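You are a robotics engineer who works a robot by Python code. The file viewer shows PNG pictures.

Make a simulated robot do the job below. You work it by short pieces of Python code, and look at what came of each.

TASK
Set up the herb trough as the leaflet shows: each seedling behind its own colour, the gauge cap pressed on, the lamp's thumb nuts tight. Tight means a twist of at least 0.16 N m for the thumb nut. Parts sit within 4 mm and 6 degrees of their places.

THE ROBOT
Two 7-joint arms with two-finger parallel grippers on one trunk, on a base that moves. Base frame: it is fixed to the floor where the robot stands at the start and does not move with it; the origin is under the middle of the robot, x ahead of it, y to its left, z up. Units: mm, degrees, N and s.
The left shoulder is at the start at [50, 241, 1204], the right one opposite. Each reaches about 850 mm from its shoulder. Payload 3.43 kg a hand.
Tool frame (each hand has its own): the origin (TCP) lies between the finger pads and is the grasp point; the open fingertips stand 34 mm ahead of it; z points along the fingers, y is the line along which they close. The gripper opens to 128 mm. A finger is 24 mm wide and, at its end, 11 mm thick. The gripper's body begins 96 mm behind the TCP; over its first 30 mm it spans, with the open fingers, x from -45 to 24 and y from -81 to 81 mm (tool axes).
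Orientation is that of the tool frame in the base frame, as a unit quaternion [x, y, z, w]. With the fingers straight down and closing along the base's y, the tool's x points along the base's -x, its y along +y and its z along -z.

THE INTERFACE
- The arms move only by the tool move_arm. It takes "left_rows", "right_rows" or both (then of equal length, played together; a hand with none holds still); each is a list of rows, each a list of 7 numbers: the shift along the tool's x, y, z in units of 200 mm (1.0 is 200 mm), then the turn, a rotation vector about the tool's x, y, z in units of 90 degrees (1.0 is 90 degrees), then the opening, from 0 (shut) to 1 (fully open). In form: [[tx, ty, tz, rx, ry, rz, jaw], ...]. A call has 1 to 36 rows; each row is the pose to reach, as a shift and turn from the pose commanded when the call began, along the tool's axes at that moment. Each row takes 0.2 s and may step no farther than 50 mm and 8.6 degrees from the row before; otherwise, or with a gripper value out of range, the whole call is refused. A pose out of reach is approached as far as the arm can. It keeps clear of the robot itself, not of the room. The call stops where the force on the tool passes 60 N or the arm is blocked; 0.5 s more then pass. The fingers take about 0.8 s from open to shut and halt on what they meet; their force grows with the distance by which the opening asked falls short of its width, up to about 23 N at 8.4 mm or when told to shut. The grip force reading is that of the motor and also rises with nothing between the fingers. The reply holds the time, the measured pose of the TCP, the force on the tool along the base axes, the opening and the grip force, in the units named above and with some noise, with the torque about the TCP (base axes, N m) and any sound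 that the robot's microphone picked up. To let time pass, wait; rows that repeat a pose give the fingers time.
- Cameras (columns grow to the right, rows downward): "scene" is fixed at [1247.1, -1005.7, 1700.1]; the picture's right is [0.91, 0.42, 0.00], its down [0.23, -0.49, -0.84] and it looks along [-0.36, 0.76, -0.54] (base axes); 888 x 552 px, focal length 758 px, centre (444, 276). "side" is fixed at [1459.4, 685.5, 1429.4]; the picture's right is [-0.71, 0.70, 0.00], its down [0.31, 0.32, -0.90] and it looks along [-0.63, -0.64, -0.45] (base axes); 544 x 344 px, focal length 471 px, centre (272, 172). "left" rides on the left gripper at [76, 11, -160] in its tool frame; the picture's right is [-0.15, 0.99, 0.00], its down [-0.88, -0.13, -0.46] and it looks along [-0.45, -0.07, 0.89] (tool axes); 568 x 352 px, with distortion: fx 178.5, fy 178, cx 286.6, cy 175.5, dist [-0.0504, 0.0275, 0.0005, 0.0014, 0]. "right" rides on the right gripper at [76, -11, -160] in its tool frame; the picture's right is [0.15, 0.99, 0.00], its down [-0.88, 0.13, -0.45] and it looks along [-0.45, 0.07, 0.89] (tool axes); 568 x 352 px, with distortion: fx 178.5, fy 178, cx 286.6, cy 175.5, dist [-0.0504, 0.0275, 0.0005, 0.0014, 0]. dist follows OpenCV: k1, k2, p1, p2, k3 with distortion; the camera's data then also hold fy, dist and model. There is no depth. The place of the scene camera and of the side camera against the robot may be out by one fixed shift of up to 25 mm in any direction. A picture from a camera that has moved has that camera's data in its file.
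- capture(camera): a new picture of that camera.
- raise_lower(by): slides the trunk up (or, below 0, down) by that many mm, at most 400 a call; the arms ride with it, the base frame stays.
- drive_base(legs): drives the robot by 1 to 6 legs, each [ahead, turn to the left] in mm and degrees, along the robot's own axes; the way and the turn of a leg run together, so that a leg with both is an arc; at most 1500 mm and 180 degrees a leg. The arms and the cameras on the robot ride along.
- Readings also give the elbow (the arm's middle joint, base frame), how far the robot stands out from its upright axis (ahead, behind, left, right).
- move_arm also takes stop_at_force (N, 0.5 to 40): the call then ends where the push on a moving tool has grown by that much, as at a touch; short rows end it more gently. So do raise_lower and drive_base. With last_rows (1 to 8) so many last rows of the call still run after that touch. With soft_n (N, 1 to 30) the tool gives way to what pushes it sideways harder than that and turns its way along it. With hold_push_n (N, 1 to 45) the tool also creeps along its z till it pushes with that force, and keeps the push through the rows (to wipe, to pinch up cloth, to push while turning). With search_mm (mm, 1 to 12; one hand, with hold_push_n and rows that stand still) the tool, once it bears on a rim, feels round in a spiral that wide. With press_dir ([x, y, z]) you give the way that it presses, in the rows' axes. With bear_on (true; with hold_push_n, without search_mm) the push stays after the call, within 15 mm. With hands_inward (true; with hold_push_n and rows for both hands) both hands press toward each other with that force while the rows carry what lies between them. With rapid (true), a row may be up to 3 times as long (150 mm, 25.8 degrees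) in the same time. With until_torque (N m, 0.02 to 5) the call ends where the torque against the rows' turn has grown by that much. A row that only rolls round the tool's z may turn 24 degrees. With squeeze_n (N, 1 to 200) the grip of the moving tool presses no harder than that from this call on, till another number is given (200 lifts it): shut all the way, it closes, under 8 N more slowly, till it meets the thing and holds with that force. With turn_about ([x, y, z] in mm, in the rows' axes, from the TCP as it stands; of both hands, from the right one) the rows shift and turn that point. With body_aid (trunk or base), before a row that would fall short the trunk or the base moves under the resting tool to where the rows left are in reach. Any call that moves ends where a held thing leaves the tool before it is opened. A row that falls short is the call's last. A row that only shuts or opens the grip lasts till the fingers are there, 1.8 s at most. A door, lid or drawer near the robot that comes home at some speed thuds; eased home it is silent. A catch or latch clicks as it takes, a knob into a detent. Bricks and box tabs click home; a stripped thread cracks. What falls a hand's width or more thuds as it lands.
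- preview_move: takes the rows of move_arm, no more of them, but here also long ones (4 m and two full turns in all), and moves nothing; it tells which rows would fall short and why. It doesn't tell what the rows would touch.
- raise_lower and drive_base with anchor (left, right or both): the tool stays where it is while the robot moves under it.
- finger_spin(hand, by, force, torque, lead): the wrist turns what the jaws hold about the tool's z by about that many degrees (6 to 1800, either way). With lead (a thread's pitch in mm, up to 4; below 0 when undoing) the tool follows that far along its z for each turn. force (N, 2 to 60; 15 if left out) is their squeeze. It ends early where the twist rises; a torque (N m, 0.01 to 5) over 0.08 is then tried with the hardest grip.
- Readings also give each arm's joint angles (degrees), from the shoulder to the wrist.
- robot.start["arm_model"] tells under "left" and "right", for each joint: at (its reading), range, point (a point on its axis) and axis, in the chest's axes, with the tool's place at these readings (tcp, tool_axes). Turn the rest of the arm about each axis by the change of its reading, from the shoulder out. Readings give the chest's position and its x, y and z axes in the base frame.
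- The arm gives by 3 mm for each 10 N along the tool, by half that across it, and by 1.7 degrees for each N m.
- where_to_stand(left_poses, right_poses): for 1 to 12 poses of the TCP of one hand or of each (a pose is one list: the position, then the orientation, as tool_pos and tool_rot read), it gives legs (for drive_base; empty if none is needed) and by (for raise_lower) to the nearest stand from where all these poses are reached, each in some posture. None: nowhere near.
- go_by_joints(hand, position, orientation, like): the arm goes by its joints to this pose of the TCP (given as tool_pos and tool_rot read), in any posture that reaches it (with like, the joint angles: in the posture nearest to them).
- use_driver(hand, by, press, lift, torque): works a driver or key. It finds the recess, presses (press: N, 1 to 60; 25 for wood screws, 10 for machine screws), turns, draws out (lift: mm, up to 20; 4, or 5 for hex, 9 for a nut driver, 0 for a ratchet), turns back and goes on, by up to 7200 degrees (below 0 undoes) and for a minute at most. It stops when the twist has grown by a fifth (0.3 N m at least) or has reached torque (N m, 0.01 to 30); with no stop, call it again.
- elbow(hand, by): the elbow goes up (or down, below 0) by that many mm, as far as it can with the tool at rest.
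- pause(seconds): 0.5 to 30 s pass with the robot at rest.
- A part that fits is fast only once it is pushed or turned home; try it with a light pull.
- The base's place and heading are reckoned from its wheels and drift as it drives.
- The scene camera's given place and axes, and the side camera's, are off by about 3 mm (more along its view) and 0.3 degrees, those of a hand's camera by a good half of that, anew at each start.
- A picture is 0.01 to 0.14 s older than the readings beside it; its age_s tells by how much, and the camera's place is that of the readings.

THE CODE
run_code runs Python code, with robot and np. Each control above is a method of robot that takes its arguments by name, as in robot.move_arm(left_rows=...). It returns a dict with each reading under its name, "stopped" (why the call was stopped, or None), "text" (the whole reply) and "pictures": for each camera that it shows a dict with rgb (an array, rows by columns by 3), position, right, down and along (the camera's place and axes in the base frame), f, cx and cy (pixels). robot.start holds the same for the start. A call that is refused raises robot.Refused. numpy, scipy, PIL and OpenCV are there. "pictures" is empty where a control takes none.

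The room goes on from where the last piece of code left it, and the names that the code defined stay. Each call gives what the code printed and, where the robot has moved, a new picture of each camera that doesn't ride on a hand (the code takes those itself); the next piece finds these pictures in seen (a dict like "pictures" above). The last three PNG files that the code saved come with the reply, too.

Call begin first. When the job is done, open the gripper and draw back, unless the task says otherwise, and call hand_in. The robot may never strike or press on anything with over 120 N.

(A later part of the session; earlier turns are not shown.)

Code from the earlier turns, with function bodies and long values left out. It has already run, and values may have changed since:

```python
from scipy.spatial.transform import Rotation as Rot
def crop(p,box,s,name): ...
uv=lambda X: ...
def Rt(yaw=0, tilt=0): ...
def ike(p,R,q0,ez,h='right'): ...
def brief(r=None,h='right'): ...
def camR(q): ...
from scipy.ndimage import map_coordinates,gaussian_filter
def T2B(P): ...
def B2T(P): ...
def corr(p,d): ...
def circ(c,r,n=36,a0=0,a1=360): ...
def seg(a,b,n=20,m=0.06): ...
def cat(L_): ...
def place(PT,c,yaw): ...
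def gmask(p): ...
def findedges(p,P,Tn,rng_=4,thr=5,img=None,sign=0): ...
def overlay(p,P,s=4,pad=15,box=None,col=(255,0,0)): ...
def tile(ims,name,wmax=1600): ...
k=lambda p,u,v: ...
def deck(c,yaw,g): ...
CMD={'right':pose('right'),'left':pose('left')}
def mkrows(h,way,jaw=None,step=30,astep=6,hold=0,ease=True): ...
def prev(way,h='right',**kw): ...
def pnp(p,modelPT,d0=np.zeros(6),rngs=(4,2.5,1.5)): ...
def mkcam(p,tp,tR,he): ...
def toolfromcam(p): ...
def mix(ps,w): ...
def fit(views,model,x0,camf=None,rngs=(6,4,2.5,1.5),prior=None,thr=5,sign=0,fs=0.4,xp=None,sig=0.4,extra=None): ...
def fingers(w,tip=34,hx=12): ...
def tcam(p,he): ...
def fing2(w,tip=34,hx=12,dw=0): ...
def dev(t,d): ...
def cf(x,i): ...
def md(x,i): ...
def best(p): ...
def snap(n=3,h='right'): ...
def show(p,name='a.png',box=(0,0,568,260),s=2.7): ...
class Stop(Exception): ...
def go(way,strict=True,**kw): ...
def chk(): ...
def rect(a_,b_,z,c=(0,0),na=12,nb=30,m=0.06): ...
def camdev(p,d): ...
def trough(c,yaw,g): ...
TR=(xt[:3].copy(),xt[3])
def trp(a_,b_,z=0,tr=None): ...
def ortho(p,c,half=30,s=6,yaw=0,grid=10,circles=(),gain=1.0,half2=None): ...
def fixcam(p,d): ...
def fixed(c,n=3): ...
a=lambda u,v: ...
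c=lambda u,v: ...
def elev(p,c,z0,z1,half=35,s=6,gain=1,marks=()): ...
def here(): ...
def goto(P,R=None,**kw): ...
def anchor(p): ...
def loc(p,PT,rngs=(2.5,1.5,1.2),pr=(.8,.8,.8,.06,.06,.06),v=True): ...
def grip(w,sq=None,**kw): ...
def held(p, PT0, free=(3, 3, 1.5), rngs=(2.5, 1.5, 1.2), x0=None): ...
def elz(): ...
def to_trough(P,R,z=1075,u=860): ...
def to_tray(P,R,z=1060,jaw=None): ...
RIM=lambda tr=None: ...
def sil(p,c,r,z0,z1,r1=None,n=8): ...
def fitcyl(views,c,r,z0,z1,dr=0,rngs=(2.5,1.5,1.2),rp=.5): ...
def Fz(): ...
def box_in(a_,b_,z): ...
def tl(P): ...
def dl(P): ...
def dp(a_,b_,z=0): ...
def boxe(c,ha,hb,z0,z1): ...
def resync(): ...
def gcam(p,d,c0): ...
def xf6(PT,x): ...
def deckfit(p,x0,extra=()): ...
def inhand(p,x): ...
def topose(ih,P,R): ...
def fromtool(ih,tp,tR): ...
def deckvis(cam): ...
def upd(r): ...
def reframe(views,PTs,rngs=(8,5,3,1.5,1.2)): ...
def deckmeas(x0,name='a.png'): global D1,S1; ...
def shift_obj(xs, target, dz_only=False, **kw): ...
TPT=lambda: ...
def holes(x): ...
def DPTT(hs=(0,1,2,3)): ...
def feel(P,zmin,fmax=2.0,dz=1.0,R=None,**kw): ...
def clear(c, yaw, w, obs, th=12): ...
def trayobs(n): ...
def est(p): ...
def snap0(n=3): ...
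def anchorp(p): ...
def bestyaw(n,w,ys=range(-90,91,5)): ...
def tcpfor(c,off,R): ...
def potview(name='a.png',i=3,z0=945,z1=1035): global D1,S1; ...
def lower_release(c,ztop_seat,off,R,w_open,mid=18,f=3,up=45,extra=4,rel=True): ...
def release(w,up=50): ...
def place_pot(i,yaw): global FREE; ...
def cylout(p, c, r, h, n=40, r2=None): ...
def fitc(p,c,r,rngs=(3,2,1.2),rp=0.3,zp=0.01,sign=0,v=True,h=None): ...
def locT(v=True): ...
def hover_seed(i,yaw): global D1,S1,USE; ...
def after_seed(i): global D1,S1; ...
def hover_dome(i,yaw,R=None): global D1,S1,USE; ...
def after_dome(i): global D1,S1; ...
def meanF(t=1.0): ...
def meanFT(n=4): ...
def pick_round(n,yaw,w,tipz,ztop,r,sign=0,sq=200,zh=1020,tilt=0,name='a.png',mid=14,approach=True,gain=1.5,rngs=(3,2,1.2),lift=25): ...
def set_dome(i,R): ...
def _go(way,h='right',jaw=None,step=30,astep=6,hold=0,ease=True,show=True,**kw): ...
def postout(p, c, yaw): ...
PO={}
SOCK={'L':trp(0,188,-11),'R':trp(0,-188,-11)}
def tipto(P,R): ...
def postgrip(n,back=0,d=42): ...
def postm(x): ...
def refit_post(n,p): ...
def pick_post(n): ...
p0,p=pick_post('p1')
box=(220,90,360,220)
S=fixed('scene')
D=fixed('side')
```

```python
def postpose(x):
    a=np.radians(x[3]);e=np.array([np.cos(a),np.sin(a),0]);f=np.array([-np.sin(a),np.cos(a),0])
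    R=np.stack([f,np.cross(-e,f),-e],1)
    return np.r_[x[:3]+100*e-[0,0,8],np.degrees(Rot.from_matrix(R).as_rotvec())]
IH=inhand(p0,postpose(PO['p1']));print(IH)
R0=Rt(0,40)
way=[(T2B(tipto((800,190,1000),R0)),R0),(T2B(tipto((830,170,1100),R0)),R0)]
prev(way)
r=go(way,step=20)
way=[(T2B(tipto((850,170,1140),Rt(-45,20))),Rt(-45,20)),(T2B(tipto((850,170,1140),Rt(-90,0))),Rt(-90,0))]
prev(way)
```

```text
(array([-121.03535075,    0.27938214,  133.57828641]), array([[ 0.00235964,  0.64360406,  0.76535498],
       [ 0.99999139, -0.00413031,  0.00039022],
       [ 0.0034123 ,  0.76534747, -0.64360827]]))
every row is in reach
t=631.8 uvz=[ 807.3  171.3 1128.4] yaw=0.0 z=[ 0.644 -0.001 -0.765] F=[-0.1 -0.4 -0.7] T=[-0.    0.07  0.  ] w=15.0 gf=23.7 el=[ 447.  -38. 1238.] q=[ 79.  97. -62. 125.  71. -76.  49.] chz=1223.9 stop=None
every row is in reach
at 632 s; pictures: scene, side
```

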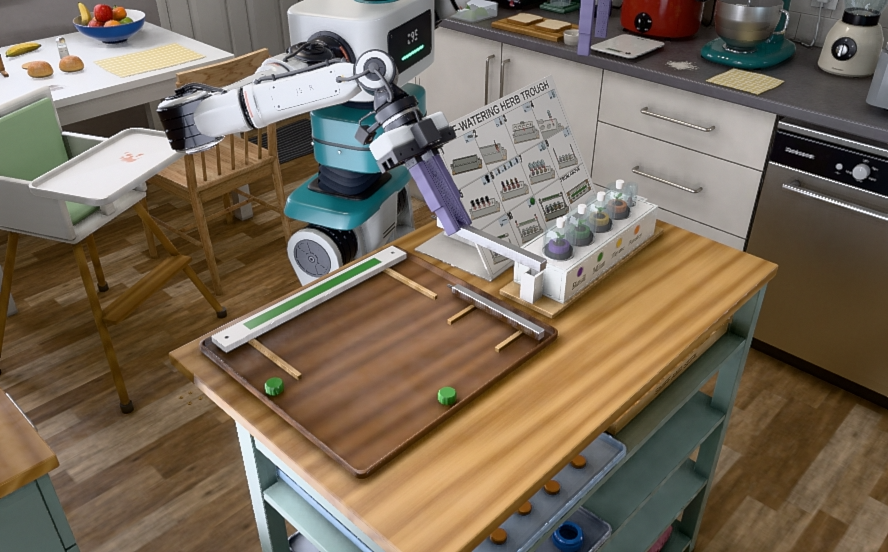

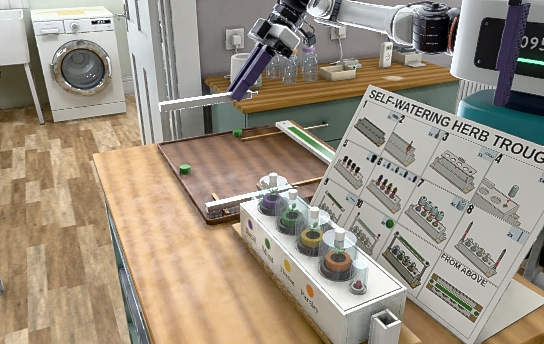

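```python
r=go(way,step=25,astep=5)
Ru=Rt(-90,-50)
way=[(T2B(tipto((850,170,1160),Ru)),Ru)]
rr=prev(way)
if 'every row' in rr['text']: r=go(way,step=25,astep=4,hold=2)
```

```text
t=637.0 uvz=[ 850.9  169.  1175.6] yaw=-90.2 z=[-0.002  0.001 -1.   ] F=[-0.   0.4 -0.7] T=[ 0.01 -0.01 -0.01] w=15.0 gf=22.8 el=[ 600.   67. 1284.] q=[ 110.   61.  -84.   68.   91. -115.  117.] chz=1223.5 stop=None
every row is in reach
t=640.6 uvz=[ 848.9  143.8 1182.3] yaw=-90.2 z=[ 0.001  0.768 -0.64 ] F=[ 0.1 -0.3 -0.2] T=[0.01 0.01 0.02] w=15.0 gf=23.5 el=[ 569.   30. 1247.] q=[  97.   71.  -73.   44.  127. -109.   98.] chz=1224.6 stop=None
at 641 s; pictures: scene, side
```

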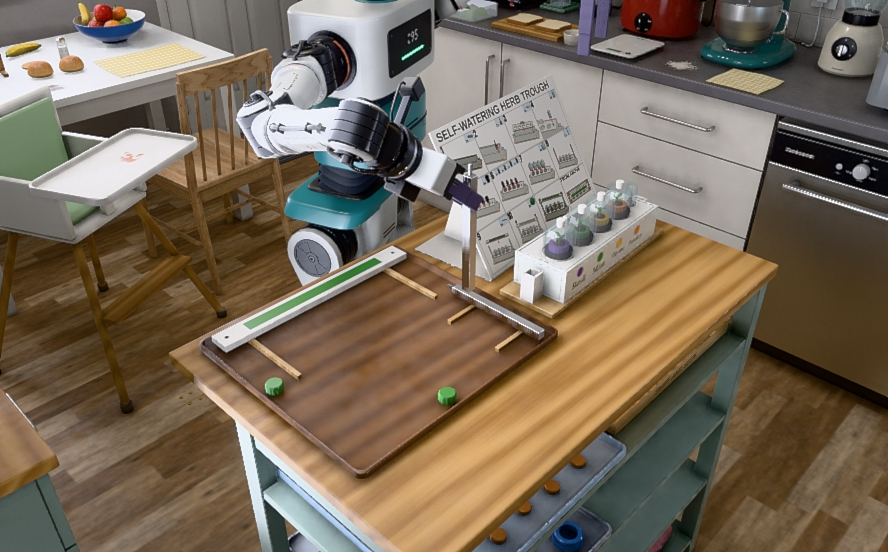

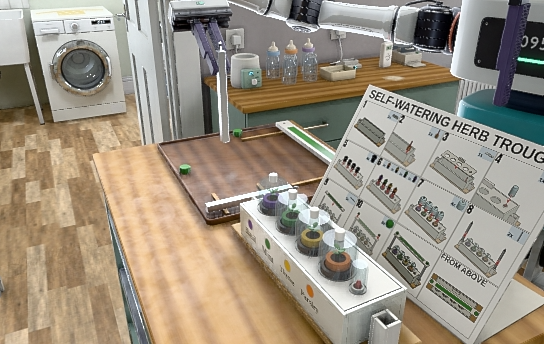

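```python
def postvis(cam,x,z0=4,z1=140,foot=True,n=30,allv=False):
    R=Rot.from_rotvec(np.radians(x[3:6])).as_matrix();c=R.T@(B2T(cam['position'])-x[:3])
    sx,sy=np.sign(c[0]),np.sign(c[1])
    L_=[seg([8*sx,-8*sy,z0],[8*sx,-8*sy,z1],n,0),seg([-8*sx,8*sy,z0],[-8*sx,8*sy,z1],n,0)]
    if allv: L_.append(seg([8*sx,8*sy,z0],[8*sx,8*sy,z1],n,0))
    if foot: L_+=[seg([8*sx,-8,0],[8*sx,8,0],5,.2),seg([-8,8*sy,0],[8,8*sy,0],5,.2)]
    return xf6(cat(L_),x)
def postall(x): return xf6(cat([boxe((0,0),8,8,0,200),seg([0,0,200],[0,0,219],5,0)]),x)
p=snap0();xs=fromtool(IH,p['tp'],p['tR']);print(xs.round(2))
S=fixed('scene',4);D=fixed('side',4);VS=[S,D]
x,e=fit(VS,lambda x,i:postvis(VS[i],np.r_[xs[:3]*0+x[:3],x[3:]] if 1 else x),xs,prior=[5,5,3,2,2,0.3],rngs=(2.5,1.5,1.2));print(x.round(2),e)
tile([overlay(S,postvis(S,x)[0],6,20),overlay(D,postvis(D,x)[0],8,20),overlay(S,postall(xs)[0],5,12),overlay(D,postall(xs)[0],7,12)],'a.png');overlay(p,postall(xs)[0],5,40).save('b.png');show(p,'c.png',(0,0,568,352),2)
```

```text
[ 849.17  169.08 1003.85    0.18    0.13    0.15]
[ 849.15  167.87 1001.68    0.37    0.21    0.34] [(64, 0.39), (70, 0.25)]
at 641 s; pictures: a.png, b.png, c.png
```

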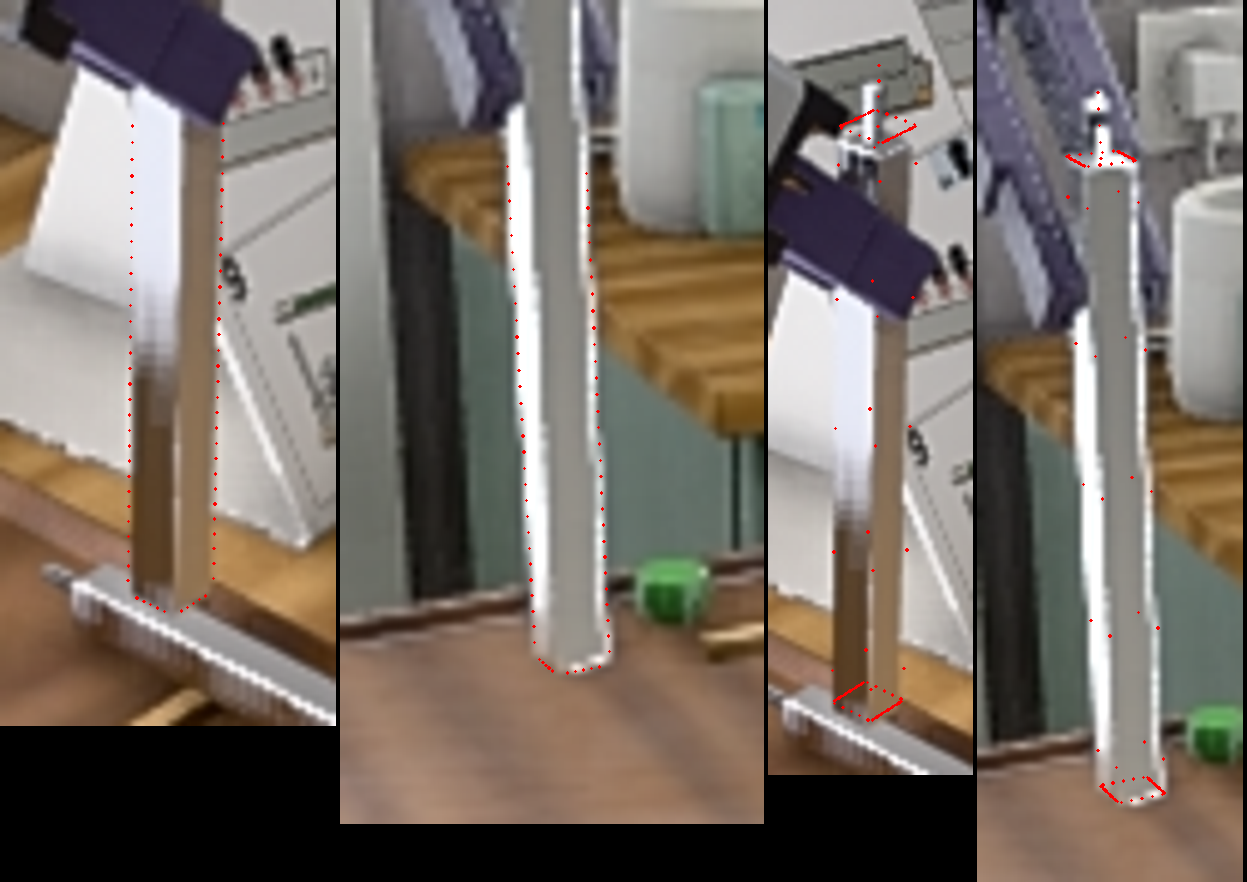

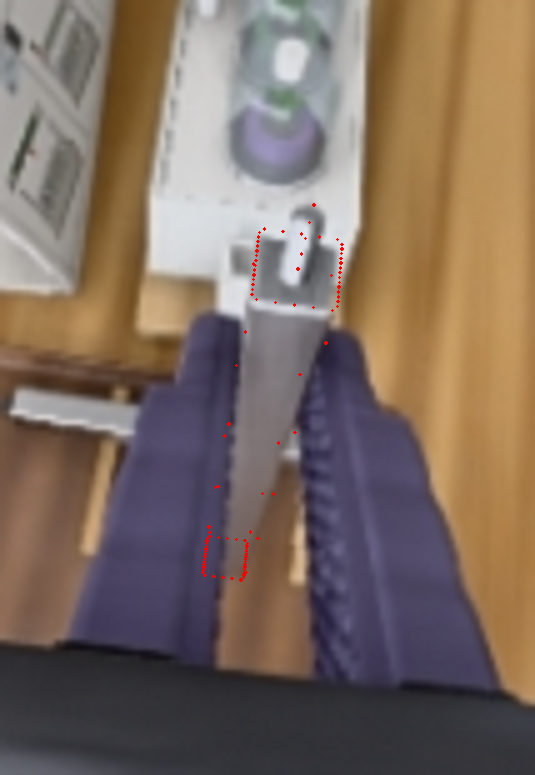

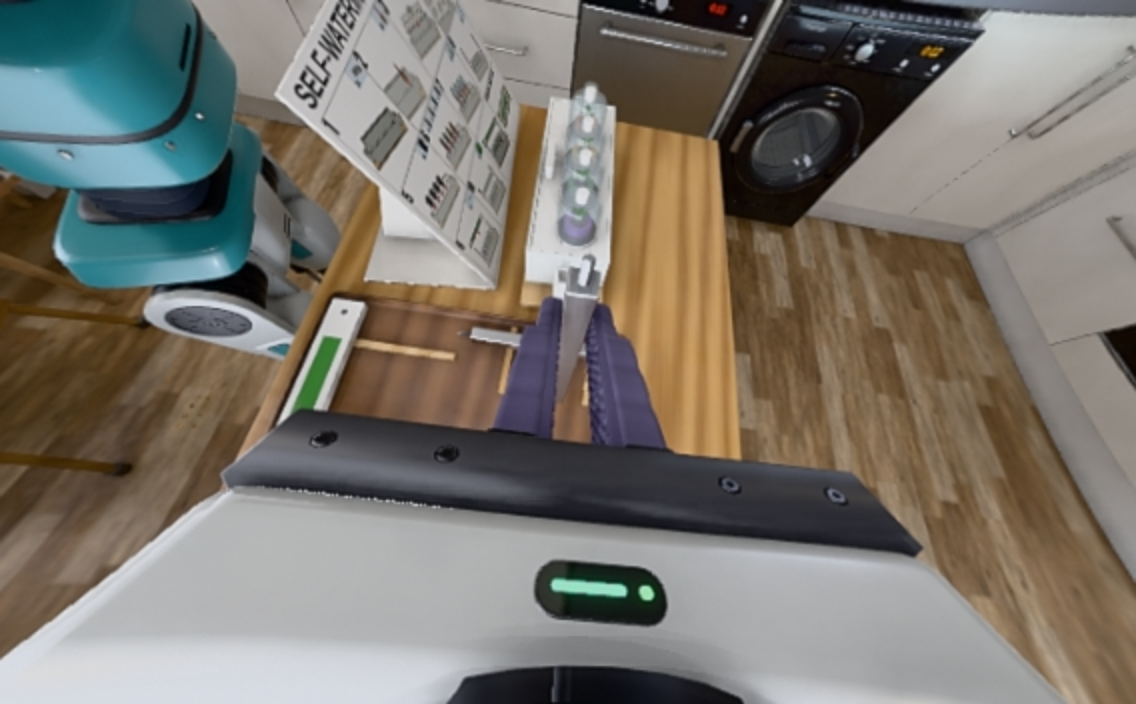

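```python
IH1=inhand(p,np.r_[(x[:3]+xs[:3])/2,x[3:5],xs[5]]);print(IH1[0])
Rz=lambda a:Rot.from_euler('z',a,degrees=True).as_matrix()
def postat(foot,ih=None): 
    P,R=topose(ih or IH1,foot,Rz(TR[1]));return T2B(P),R
way=[postat((848,200,1070)),postat((842,480,1070))]
rr=prev(way)
if 'every row' in rr['text']: r=go(way,step=25,hold=1)
rr=prev([postat((*SOCK['L'][:2],1070)),postat((*SOCK['L'][:2],890))])
```

```text
[-122.25632873    0.27076658  133.81044557]
every row is in reach
t=645.1 uvz=[ 842.2  457.1 1251.2] yaw=-88.8 z=[-0.017  0.764 -0.645] F=[ 0.5  0.9 -0.2] T=[-0.03  0.    0.01] w=15.0 gf=23.5 el=[ 629.  110. 1274.] q=[103.  52. -76.  73. 127. -80. 136.] chz=1224.5 stop=None
every row is in reach
at 645 s; pictures: scene, side
```

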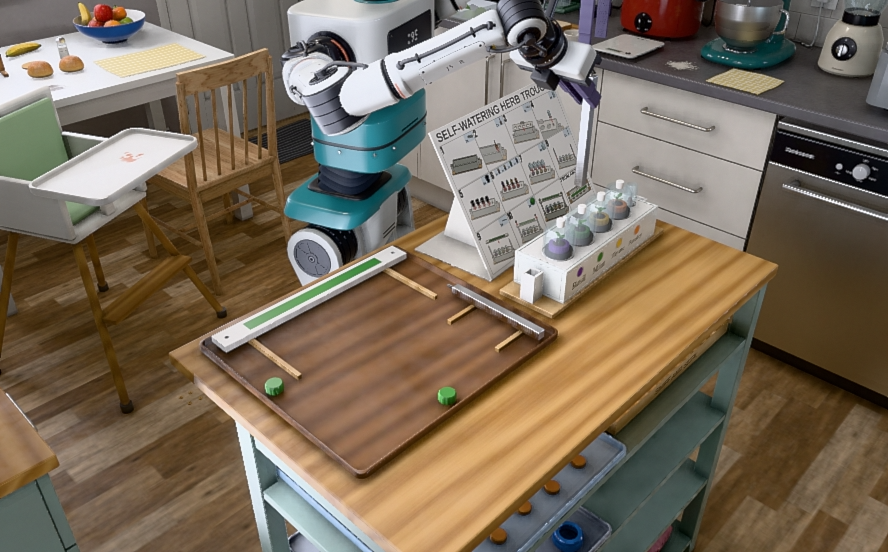

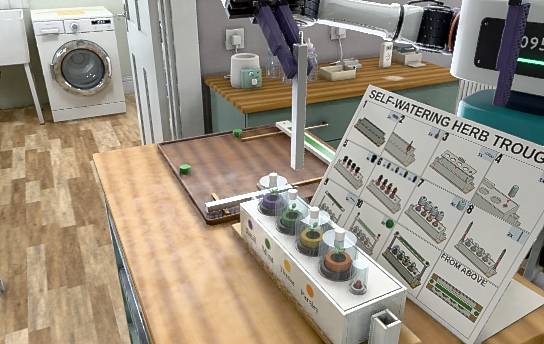

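```python
sL=SOCK['L']
r=go([postat((sL[0],sL[1],1068))],step=25,hold=1);chk()
r=go([postat((sL[0],sL[1],978))],step=15,hold=2)
p=snap0();xs=fromtool(IH1,p['tp'],p['tR']);print('from tool',xs.round(2))
S=fixed('scene',4);D=fixed('side',4);VS=[S,D]
x,e=fit(VS,lambda x,i:postvis(VS[i],x,z0=(45,4)[i],foot=(i==1)),xs,prior=[5,5,3,2,2,0.3],rngs=(2.5,1.5,1.2));print(x.round(2),e)
sk=lambda c:place(cat([rect(14.2,14.2,0,na=5,nb=5,m=.15),rect(9.7,9.7,0,na=4,nb=4,m=.2)]),c,TR[1])
tile([overlay(S,np.vstack([postvis(S,x)[0],sk(sL)[0]]),6,20),overlay(D,np.vstack([postvis(D,x)[0],sk(sL)[0]]),6,20),overlay(p,np.vstack([postall(xs)[0],sk(sL)[0]]),7,30)],'a.png');show(p,'c.png',(0,0,568,352),2)
```

```text
t=647.8 uvz=[ 836.3  700.5 1249.6] yaw=-88.8 z=[-0.017  0.764 -0.645] F=[-0.9  0.9 -1.5] T=[-0.02 -0.02 -0.01] w=15.0 gf=23.2 el=[ 661.  298. 1305.] q=[104.  16. -80.  51. 121. -68. 144.] chz=1225.1 stop=None
t=649.9 uvz=[ 836.1  699.7 1159.8] yaw=-88.8 z=[-0.017  0.764 -0.645] F=[-0.6 -0.1 -0.2] T=[-0.03 -0.03  0.03] w=15.0 gf=22.9 el=[ 673.  276. 1254.] q=[ 95.  20. -81.  61. 116. -59. 144.] chz=1225.1 stop=None
from tool [836.04 723.33 980.14   0.03   0.05   1.42]
[834.43 723.51 979.49   0.01   0.39   1.6 ] [(59, 0.27), (64, 0.24)]
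at 650 s; pictures: scene, side, a.png, c.png
```

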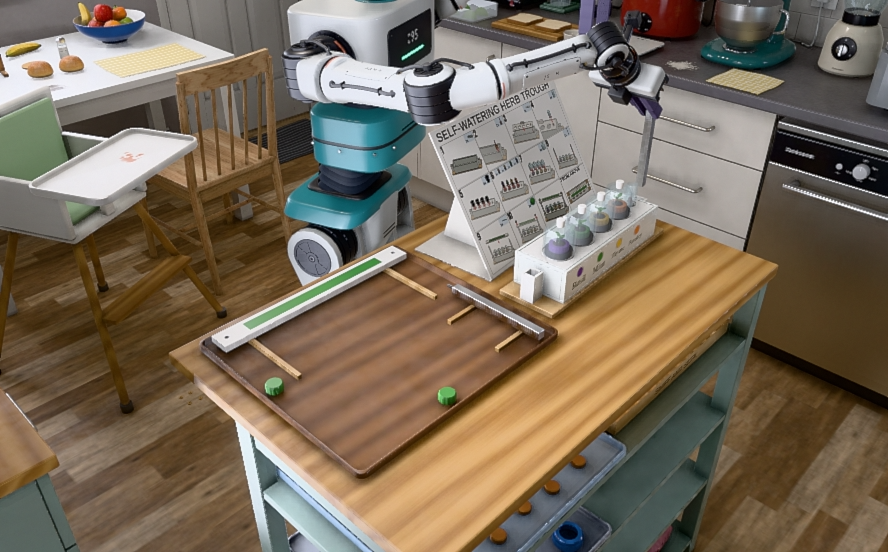

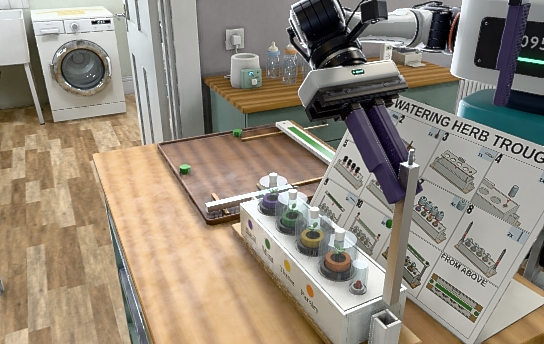

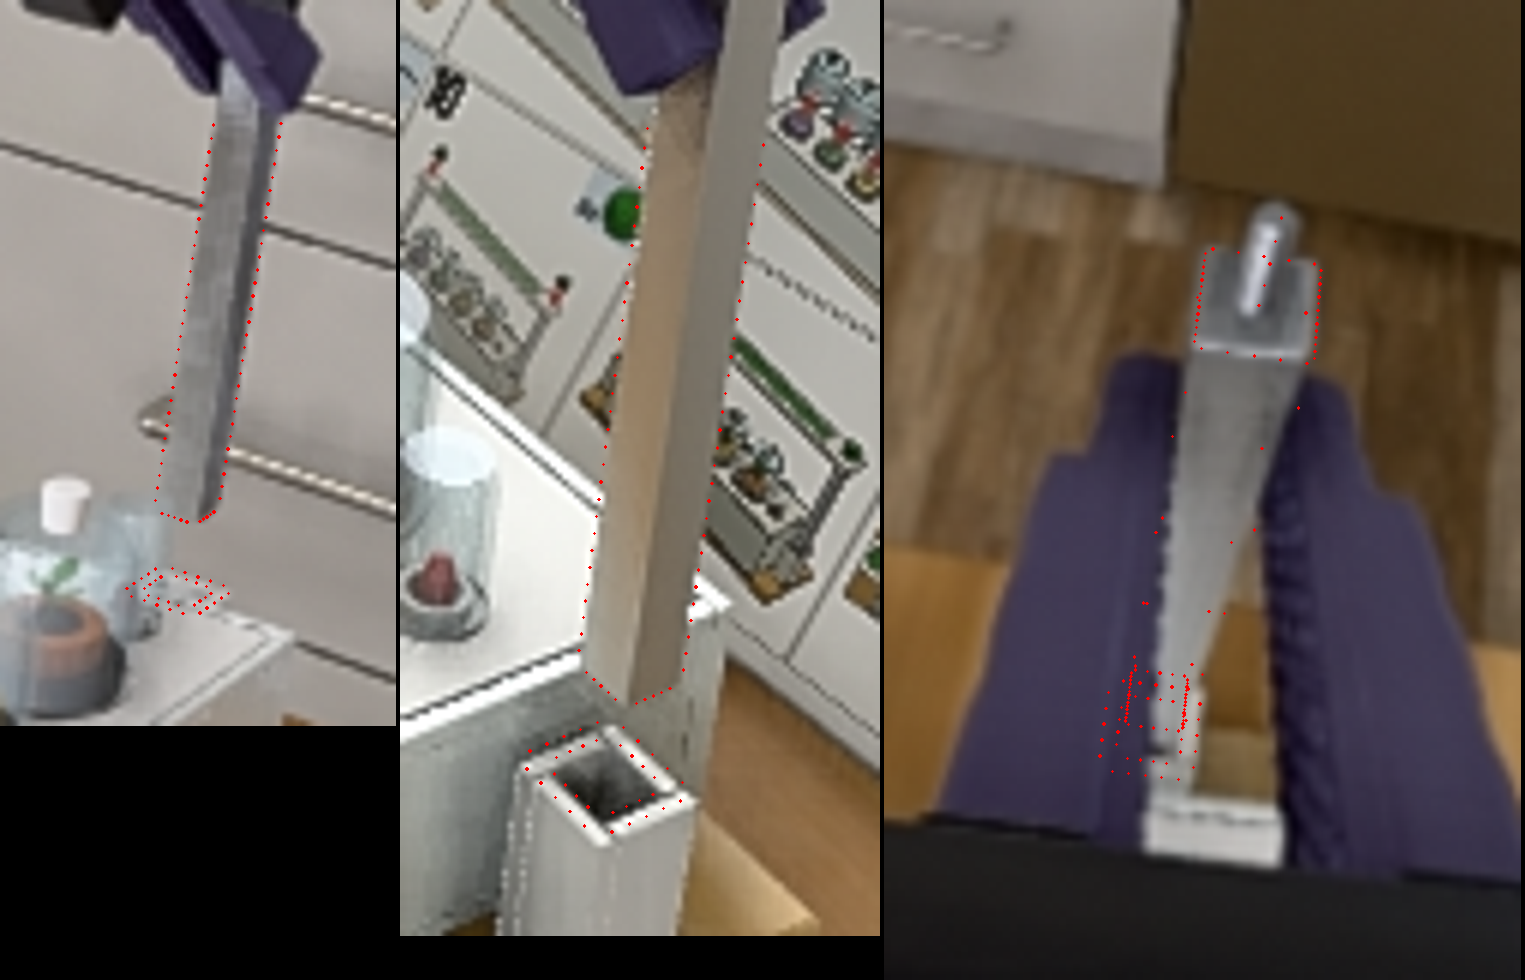

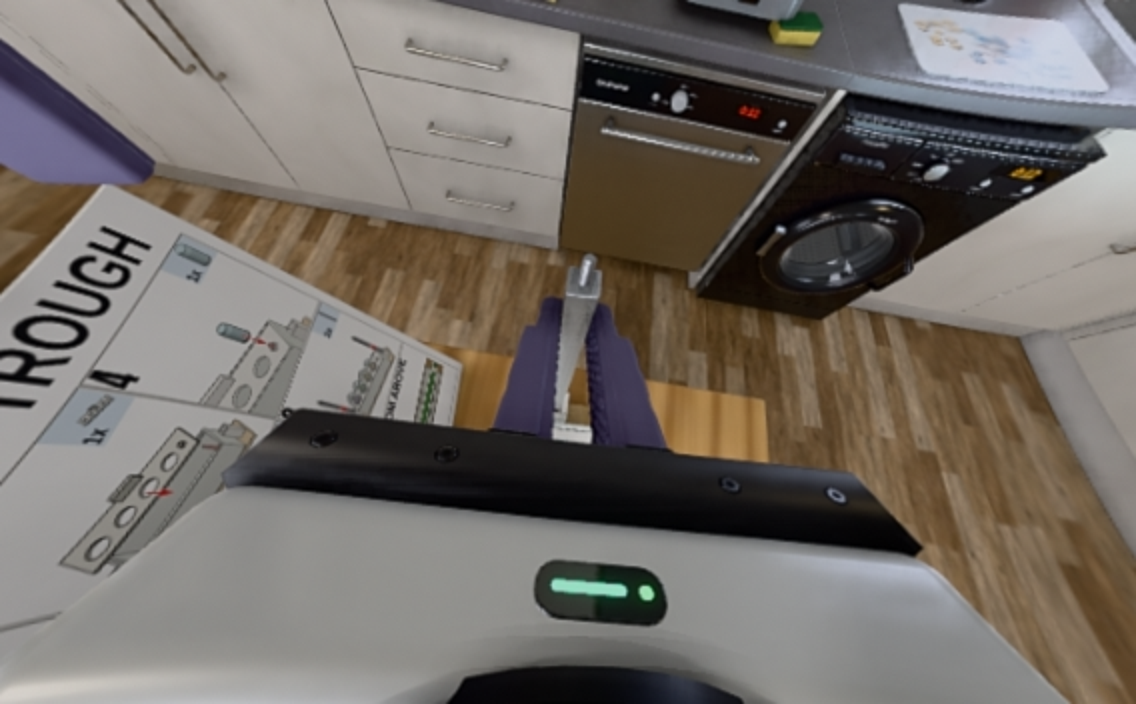

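```python
r=upd(robot.elbow(hand='right',by=35));brief()
resync();p=snap0();CMD['right']=(p['tp'].copy(),p['tR'].copy())
r=go([postat((sL[0]+0.7,sL[1]-0.7,956))],step=8,hold=2)
def camshift(cam,PT,rngs=(2,1.5,1.2)):
    def cf(x,i):
        q=dict(cam);q['position']=cam['position']+x[0]*cam['right']+x[1]*cam['down'];return q
    gmask(cam);cam['g']=gaussian_filter(cam['rgb'].astype(float),(0.6,0.6,0))
    d,e=fit([cam],lambda x,i:PT,np.zeros(2),camf=cf,prior=[2,2],rngs=rngs);print('camshift',d.round(2),e);return cf(d,0)
def sockvis(cam,c,z0=900):
    cc=B2T(cam['position'])-c;sx,sy=np.sign(cc[0]),np.sign(cc[1]);h=z0-c[2];a=14.2
    return place(cat([seg([a*sx,-a*sy,h],[a*sx,-a*sy,0],12),seg([-a*sx,a*sy,h],[-a*sx,a*sy,0],12),seg([a*sx,a*sy,h],[a*sx,a*sy,0],12),rect(a,a,0,na=5,nb=5,m=.15),rect(9.7,9.7,0,na=4,nb=4,m=.2)]),c,TR[1])
p=snap0();xs=fromtool(IH1,p['tp'],p['tR']);print('from tool',xs.round(2))
S=fixed('scene',4);D=fixed('side',4)
S2=camshift(S,TPT());D2=camshift(D,TPT());D3=camshift(D,sockvis(D,np.array(sL)))
for VS in([S,D],[S2,D2],[S2,D3]):
    x,e=fit(VS,lambda x,i:postvis(VS[i],x,z0=(55,4)[i],foot=(i==1)),xs,prior=[5,5,3,2,2,0.3],rngs=(2.5,1.5,1.2));print(x.round(2),e)
tile([overlay(S2,np.vstack([postvis(S,x)[0],TPT()[0]]),4,20),overlay(D2,np.vstack([postvis(D,x,z1=50)[0],sockvis(D,np.array(sL))[0]]),9,10),overlay(D,np.array([[0,0,0]]),9,box=(355,270,425,344))],'a.png')
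```

```text
t=651.0 uvz=[ 836.1  699.6 1159.9] yaw=-88.8 z=[-0.017  0.764 -0.645] F=[ 0.4 -0.2 -0.5] T=[ 0.    0.   -0.02] w=15.0 gf=22.9 el=[ 665.  273. 1293.] q=[104.  20. -99.  61. 135. -52. 137.] chz=1224.5 stop=None
t=652.8 uvz=[ 836.6  697.9 1135.8] yaw=-88.8 z=[-0.017  0.764 -0.645] F=[ 0.5  1.  -0.6] T=[ 0.04 -0.01 -0.03] w=15.0 gf=22.7 el=[ 670.  270. 1279.] q=[102.  21. -99.  62. 134. -50. 136.] chz=1224.5 stop=None
from tool [836.83 722.42 956.03   0.06   0.07   1.39]
camshift [-0.67  0.24] [(106, 0.13)]
camshift [-0.1   0.13] [(90, 0.09)]
camshift [-0.49 -1.99] [(50, 0.14)]
[835.9  722.04 954.76  -0.17   0.03   1.59] [(60, 0.3), (65, 0.39)]
[835.32 721.36 953.77  -0.25   0.13   1.58] [(60, 0.26), (64, 0.35)]
[835.45 720.53 955.92  -0.37   0.27   1.58] [(58, 0.27), (64, 0.36)]
at 653 s; pictures: scene, side, a.png
```

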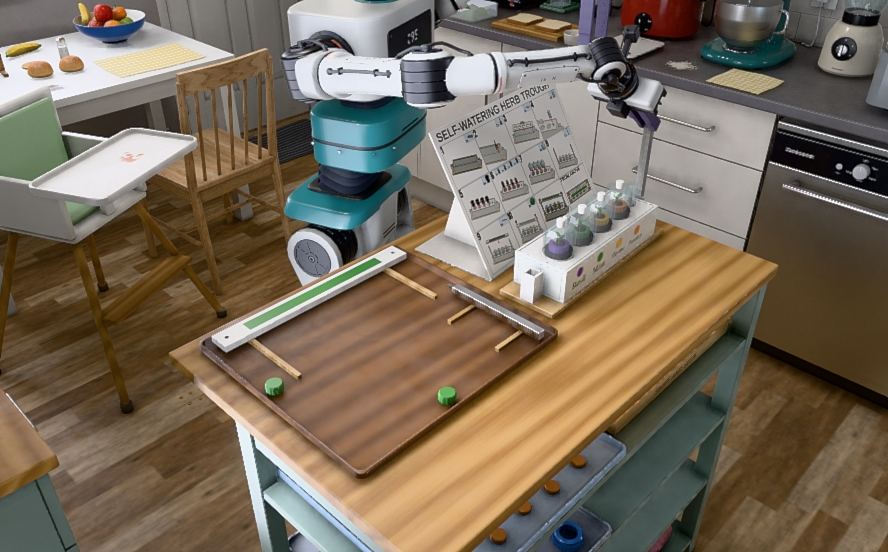

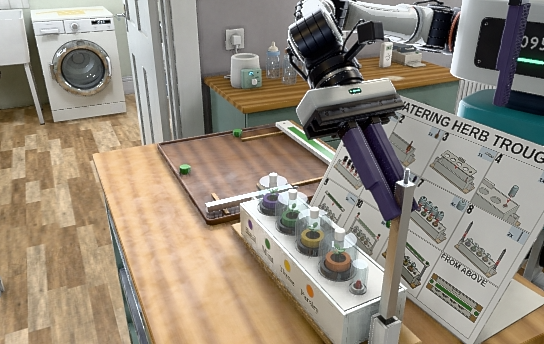

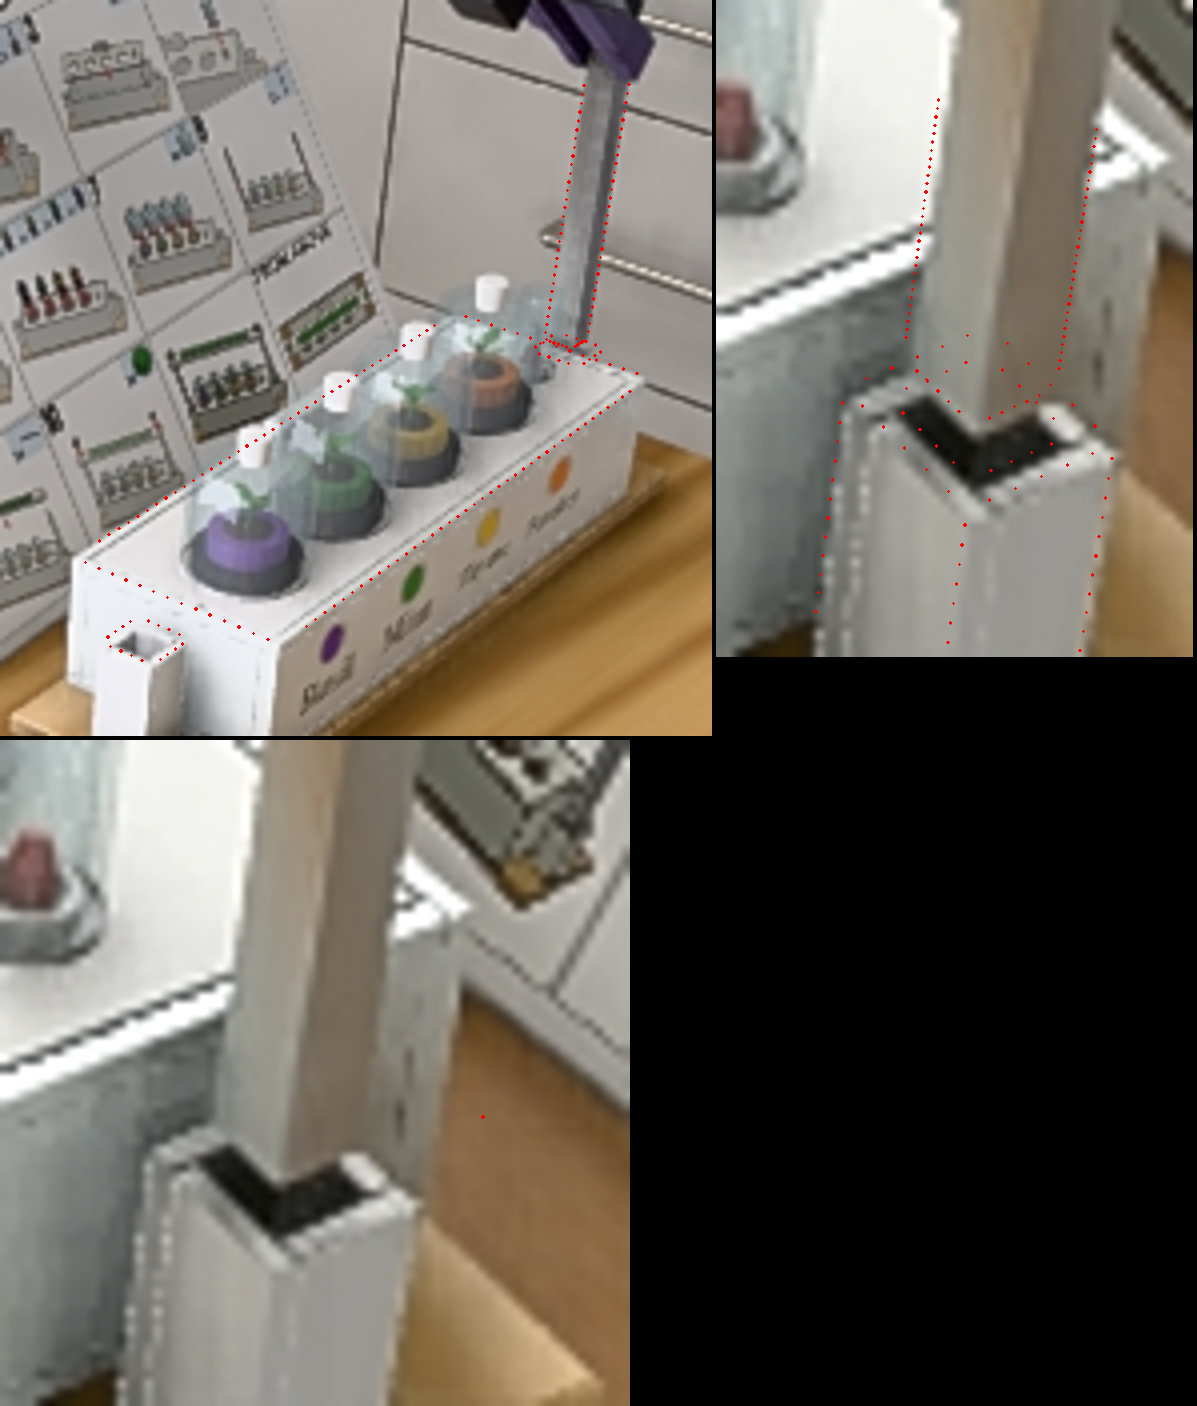

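```python
F0,T0=meanFT(3);print(F0.round(2),T0.round(3))
h=here()+[0.2,0.6,0]
for dz in (8,13,20):
    r=goto(h-[0,0,dz],step=2,ease=False,hold=2,stop_at_force=4,show=False)
    F,T_=meanFT(2);print(dz,uv(r['right_tool_pos']),(F-F0).round(2),(T_-T0).round(3),r['stopped'])
    if r['stopped']: break
D=fixed('side',3);crop(D,(345,240,435,344),8,'a.png')
```

```text
[ 0.54 -0.04 -0.9 ] [-0.031 -0.013 -0.007]
8 [ 837.6  699.1 1126. ] [-1.25 -0.02  0.1 ] [0.006 0.01  0.022] None
13 [ 837.   699.3 1120.9] [-0.41  0.82  0.95] [0.162 0.08  0.017] None
20 [ 837.4  698.6 1114.3] [-0.66  0.27  0.65] [0.095 0.111 0.017] None
at 662 s; pictures: scene, side, a.png
```

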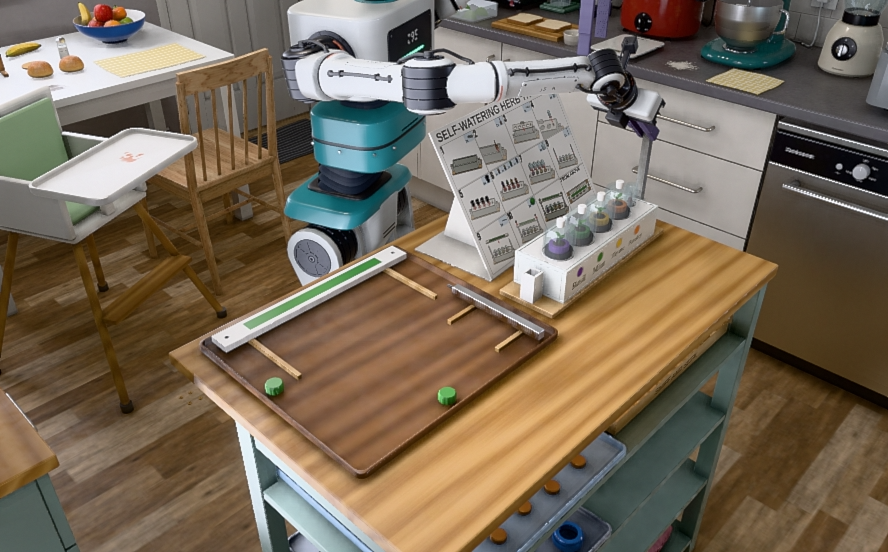

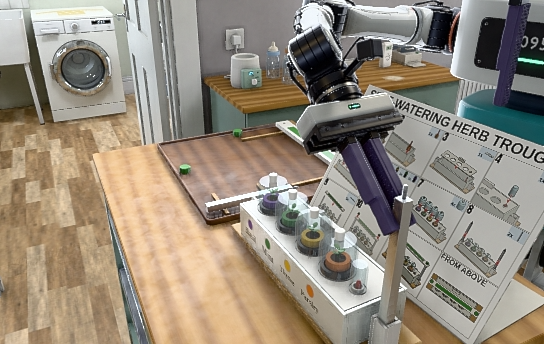

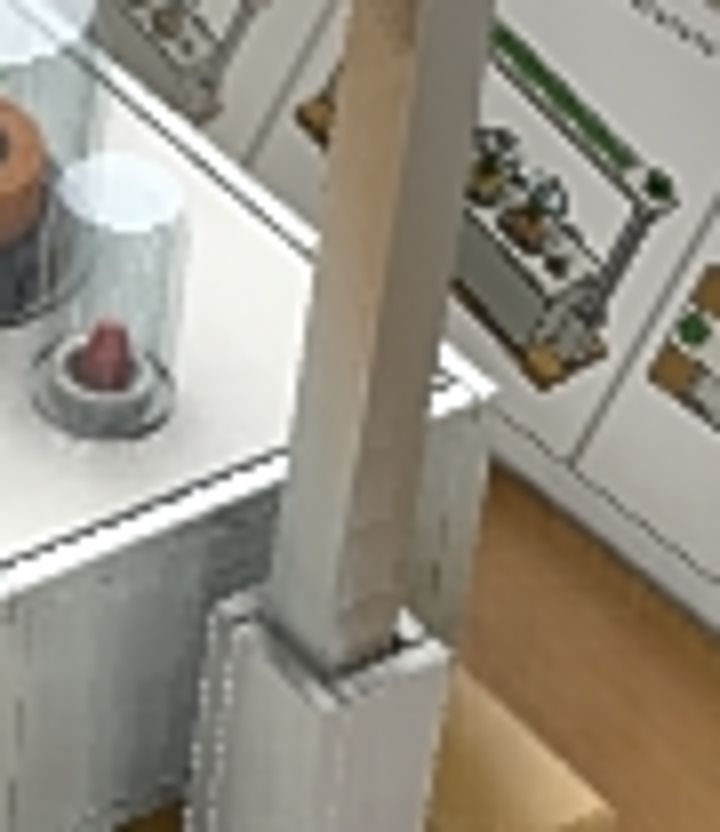

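```python
h=here()+[-0.7,0.5,0]
for dz in (12,24,36,46,56):
    r=goto(h-[0,0,dz],step=2.5,ease=False,hold=2,stop_at_force=4,show=False)
    F,T_=meanFT(2);print(dz,uv(r['right_tool_pos']),(F-F0).round(2),(T_-T0).round(3),r['stopped'],uv(r['right_elbow']).round())
    if r['stopped']: break
    h=h+np.clip([-(T_-T0)[1]*4,(T_-T0)[0]*4,0],-.6,.6)
p=snap0();xs=fromtool(IH1,p['tp'],p['tR']);print('from tool',xs.round(2))
D=fixed('side',3);crop(D,(325,150,465,344),5,'a.png')
```

```text
12 [ 836.9  699.9 1103.2] [-0.13  0.75  0.55] [0.12  0.046 0.022] None [ 671.  268. 1263.]
24 [ 836.2  700.2 1090.5] [ 0.23 -1.92  0.85] [-0.219 -0.195  0.017] None [ 676.  271. 1260.]
36 [ 836.5  699.4 1080. ] [-0.8  -1.14  0.55] [ 0.002 -0.027  0.002] None [ 676.  269. 1246.]
46 [ 836.7  699.  1074.1] [0.42 0.5  1.35] [0.003 0.02  0.022] stopped in row 6 (right hand): the force on the tool changed by as much as was asked; the commanded pose now lies on the row's line, as far along as the tool got [ 675.  267. 1250.]
from tool [837.19 723.38 893.77   0.2   -0.02   1.32]
at 673 s; pictures: scene, side, a.png
```

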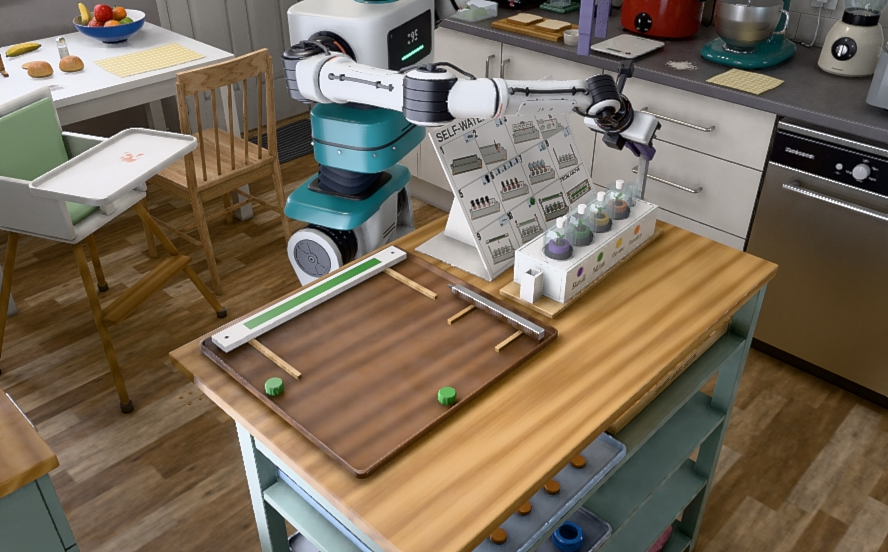

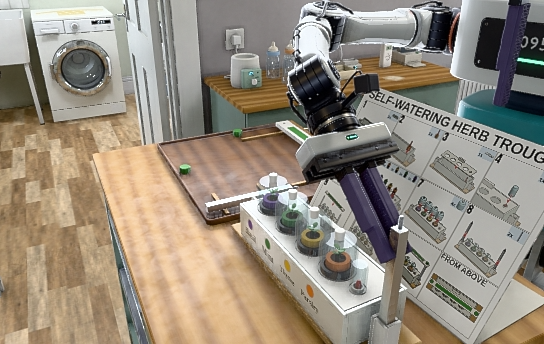

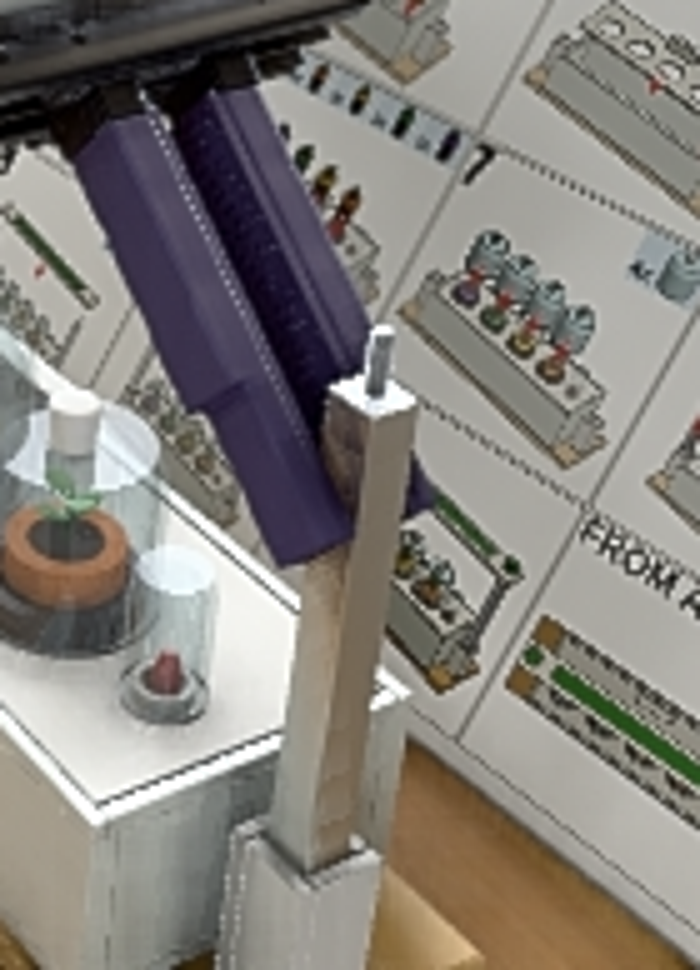

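```python
h=here()
for dz in (1.5,3,4.5,6):
    r=goto(h-[0,0,dz],step=1.5,ease=False,hold=2,show=False)
    F,T_=meanFT(1);print(dz,uv(r['right_tool_pos']),(F-F0).round(2),(T_-T0).round(3),r['stopped'])
    if (F-F0)[2]>8: break
p=snap0();xs=fromtool(IH1,p['tp'],p['tR']);print('from tool',xs.round(2))
```

```text
1.5 [ 836.7  698.8 1074.1] [-0.98 -0.2   2.8 ] [ 0.005 -0.005  0.027] None
3 [ 837.1  698.8 1074. ] [-1.58 -1.33  6.2 ] [-0.046  0.094  0.037] None
4.5 [ 836.4  698.4 1072.7] [ 0.46 -0.48  7.1 ] [0.032 0.076 0.057] None
6 [ 836.8  698.4 1072.6] [-1.5  -1.93 10.  ] [-0.038  0.17   0.047] None
from tool [837.02 723.63 892.66   0.36   0.04   1.32]
at 678 s; pictures: scene, side
```

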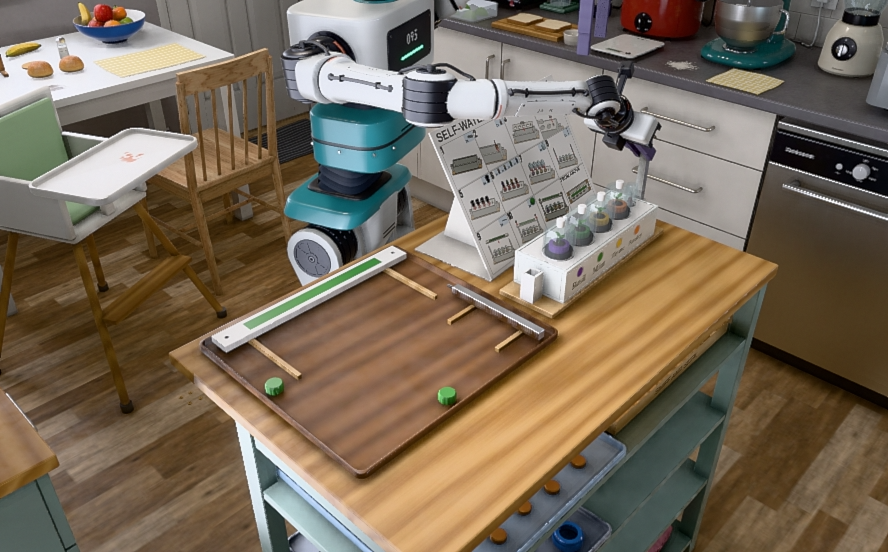

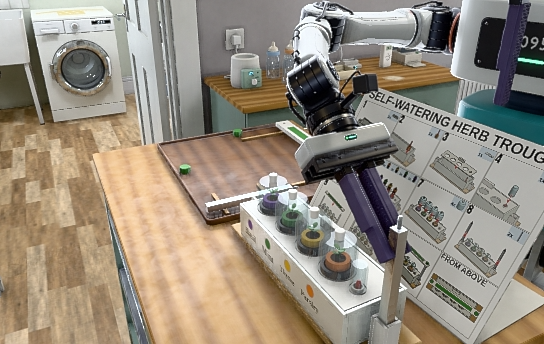

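```python
goto(h-[0,0,0.5],step=2,ease=False,hold=1,show=False)
grip(44,200)
ax=B2T(CMD['right'][1][:,2])
r=goto(here()-ax*45+[0,0,15],step=8,hold=1)
r=goto(here()+[0,-40,50],step=15,hold=2);chk()
p=snap0()
S=fixed('scene',4);D=fixed('side',4);S2=camshift(S,TPT());D2=camshift(D,TPT());VS=[S2,D2,p]
def posttop(cam,x):
    return cat([postvis(cam,x,z0=100,z1=195,foot=False),xf6(rect(8,8,200,na=5,nb=5,m=.2),x)])
x,e=fit(VS,lambda x,i:posttop(VS[i],x),np.r_[sL[0],sL[1],893.6,0,0,TR[1]],prior=[.5,.5,3,1,1,1],rngs=(2.5,1.5,1.2));print(x.round(2),e)
top=lambda x,h=200:x[:3]+Rot.from_rotvec(np.radians(x[3:])).apply([0,0,h])
print(top(x).round(1));PL=x
tile([overlay(c_,posttop(c_,x)[0],6,22) for c_ in VS],'a.png')
```

```text
t=680.5 uvz=[ 837.3  697.9 1071.9] yaw=-88.9 z=[-0.014  0.766 -0.642] F=[-0.7 -0.  -0.6] T=[-0.04 -0.    0.01] w=44.1 gf=0.1 el=[ 674.  268. 1249.] q=[  96.   21. -101.   63.  133.  -45.  133.] chz=1223.7 stop=None
t=682.5 uvz=[ 837.6  664.4 1115.8] yaw=-89.0 z=[-0.016  0.766 -0.643] F=[-0.1 -1.4 -0.2] T=[0.   0.   0.01] w=44.1 gf=0.0 el=[ 671.  234. 1270.] q=[100.  27. -99.  68. 133. -48. 135.] chz=1223.7 stop=None
t=684.4 uvz=[ 838.   621.6 1166. ] yaw=-88.8 z=[-0.017  0.766 -0.643] F=[-0.9  0.1 -0.7] T=[-0.01 -0.    0.01] w=44.1 gf=0.1 el=[ 663.  201. 1293.] q=[105.  33. -99.  72. 134. -54. 136.] chz=1225.7 stop=None
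camshift [-0.7   0.27] [(113, 0.14)]
camshift [-0.11  0.12] [(95, 0.11)]
[836.38 722.68 893.38  -0.18   0.08   1.95] [(72, 0.39), (69, 0.25), (77, 0.31)]
[ 836.7  723.3 1093.4]
at 684 s; pictures: scene, side, a.png
```

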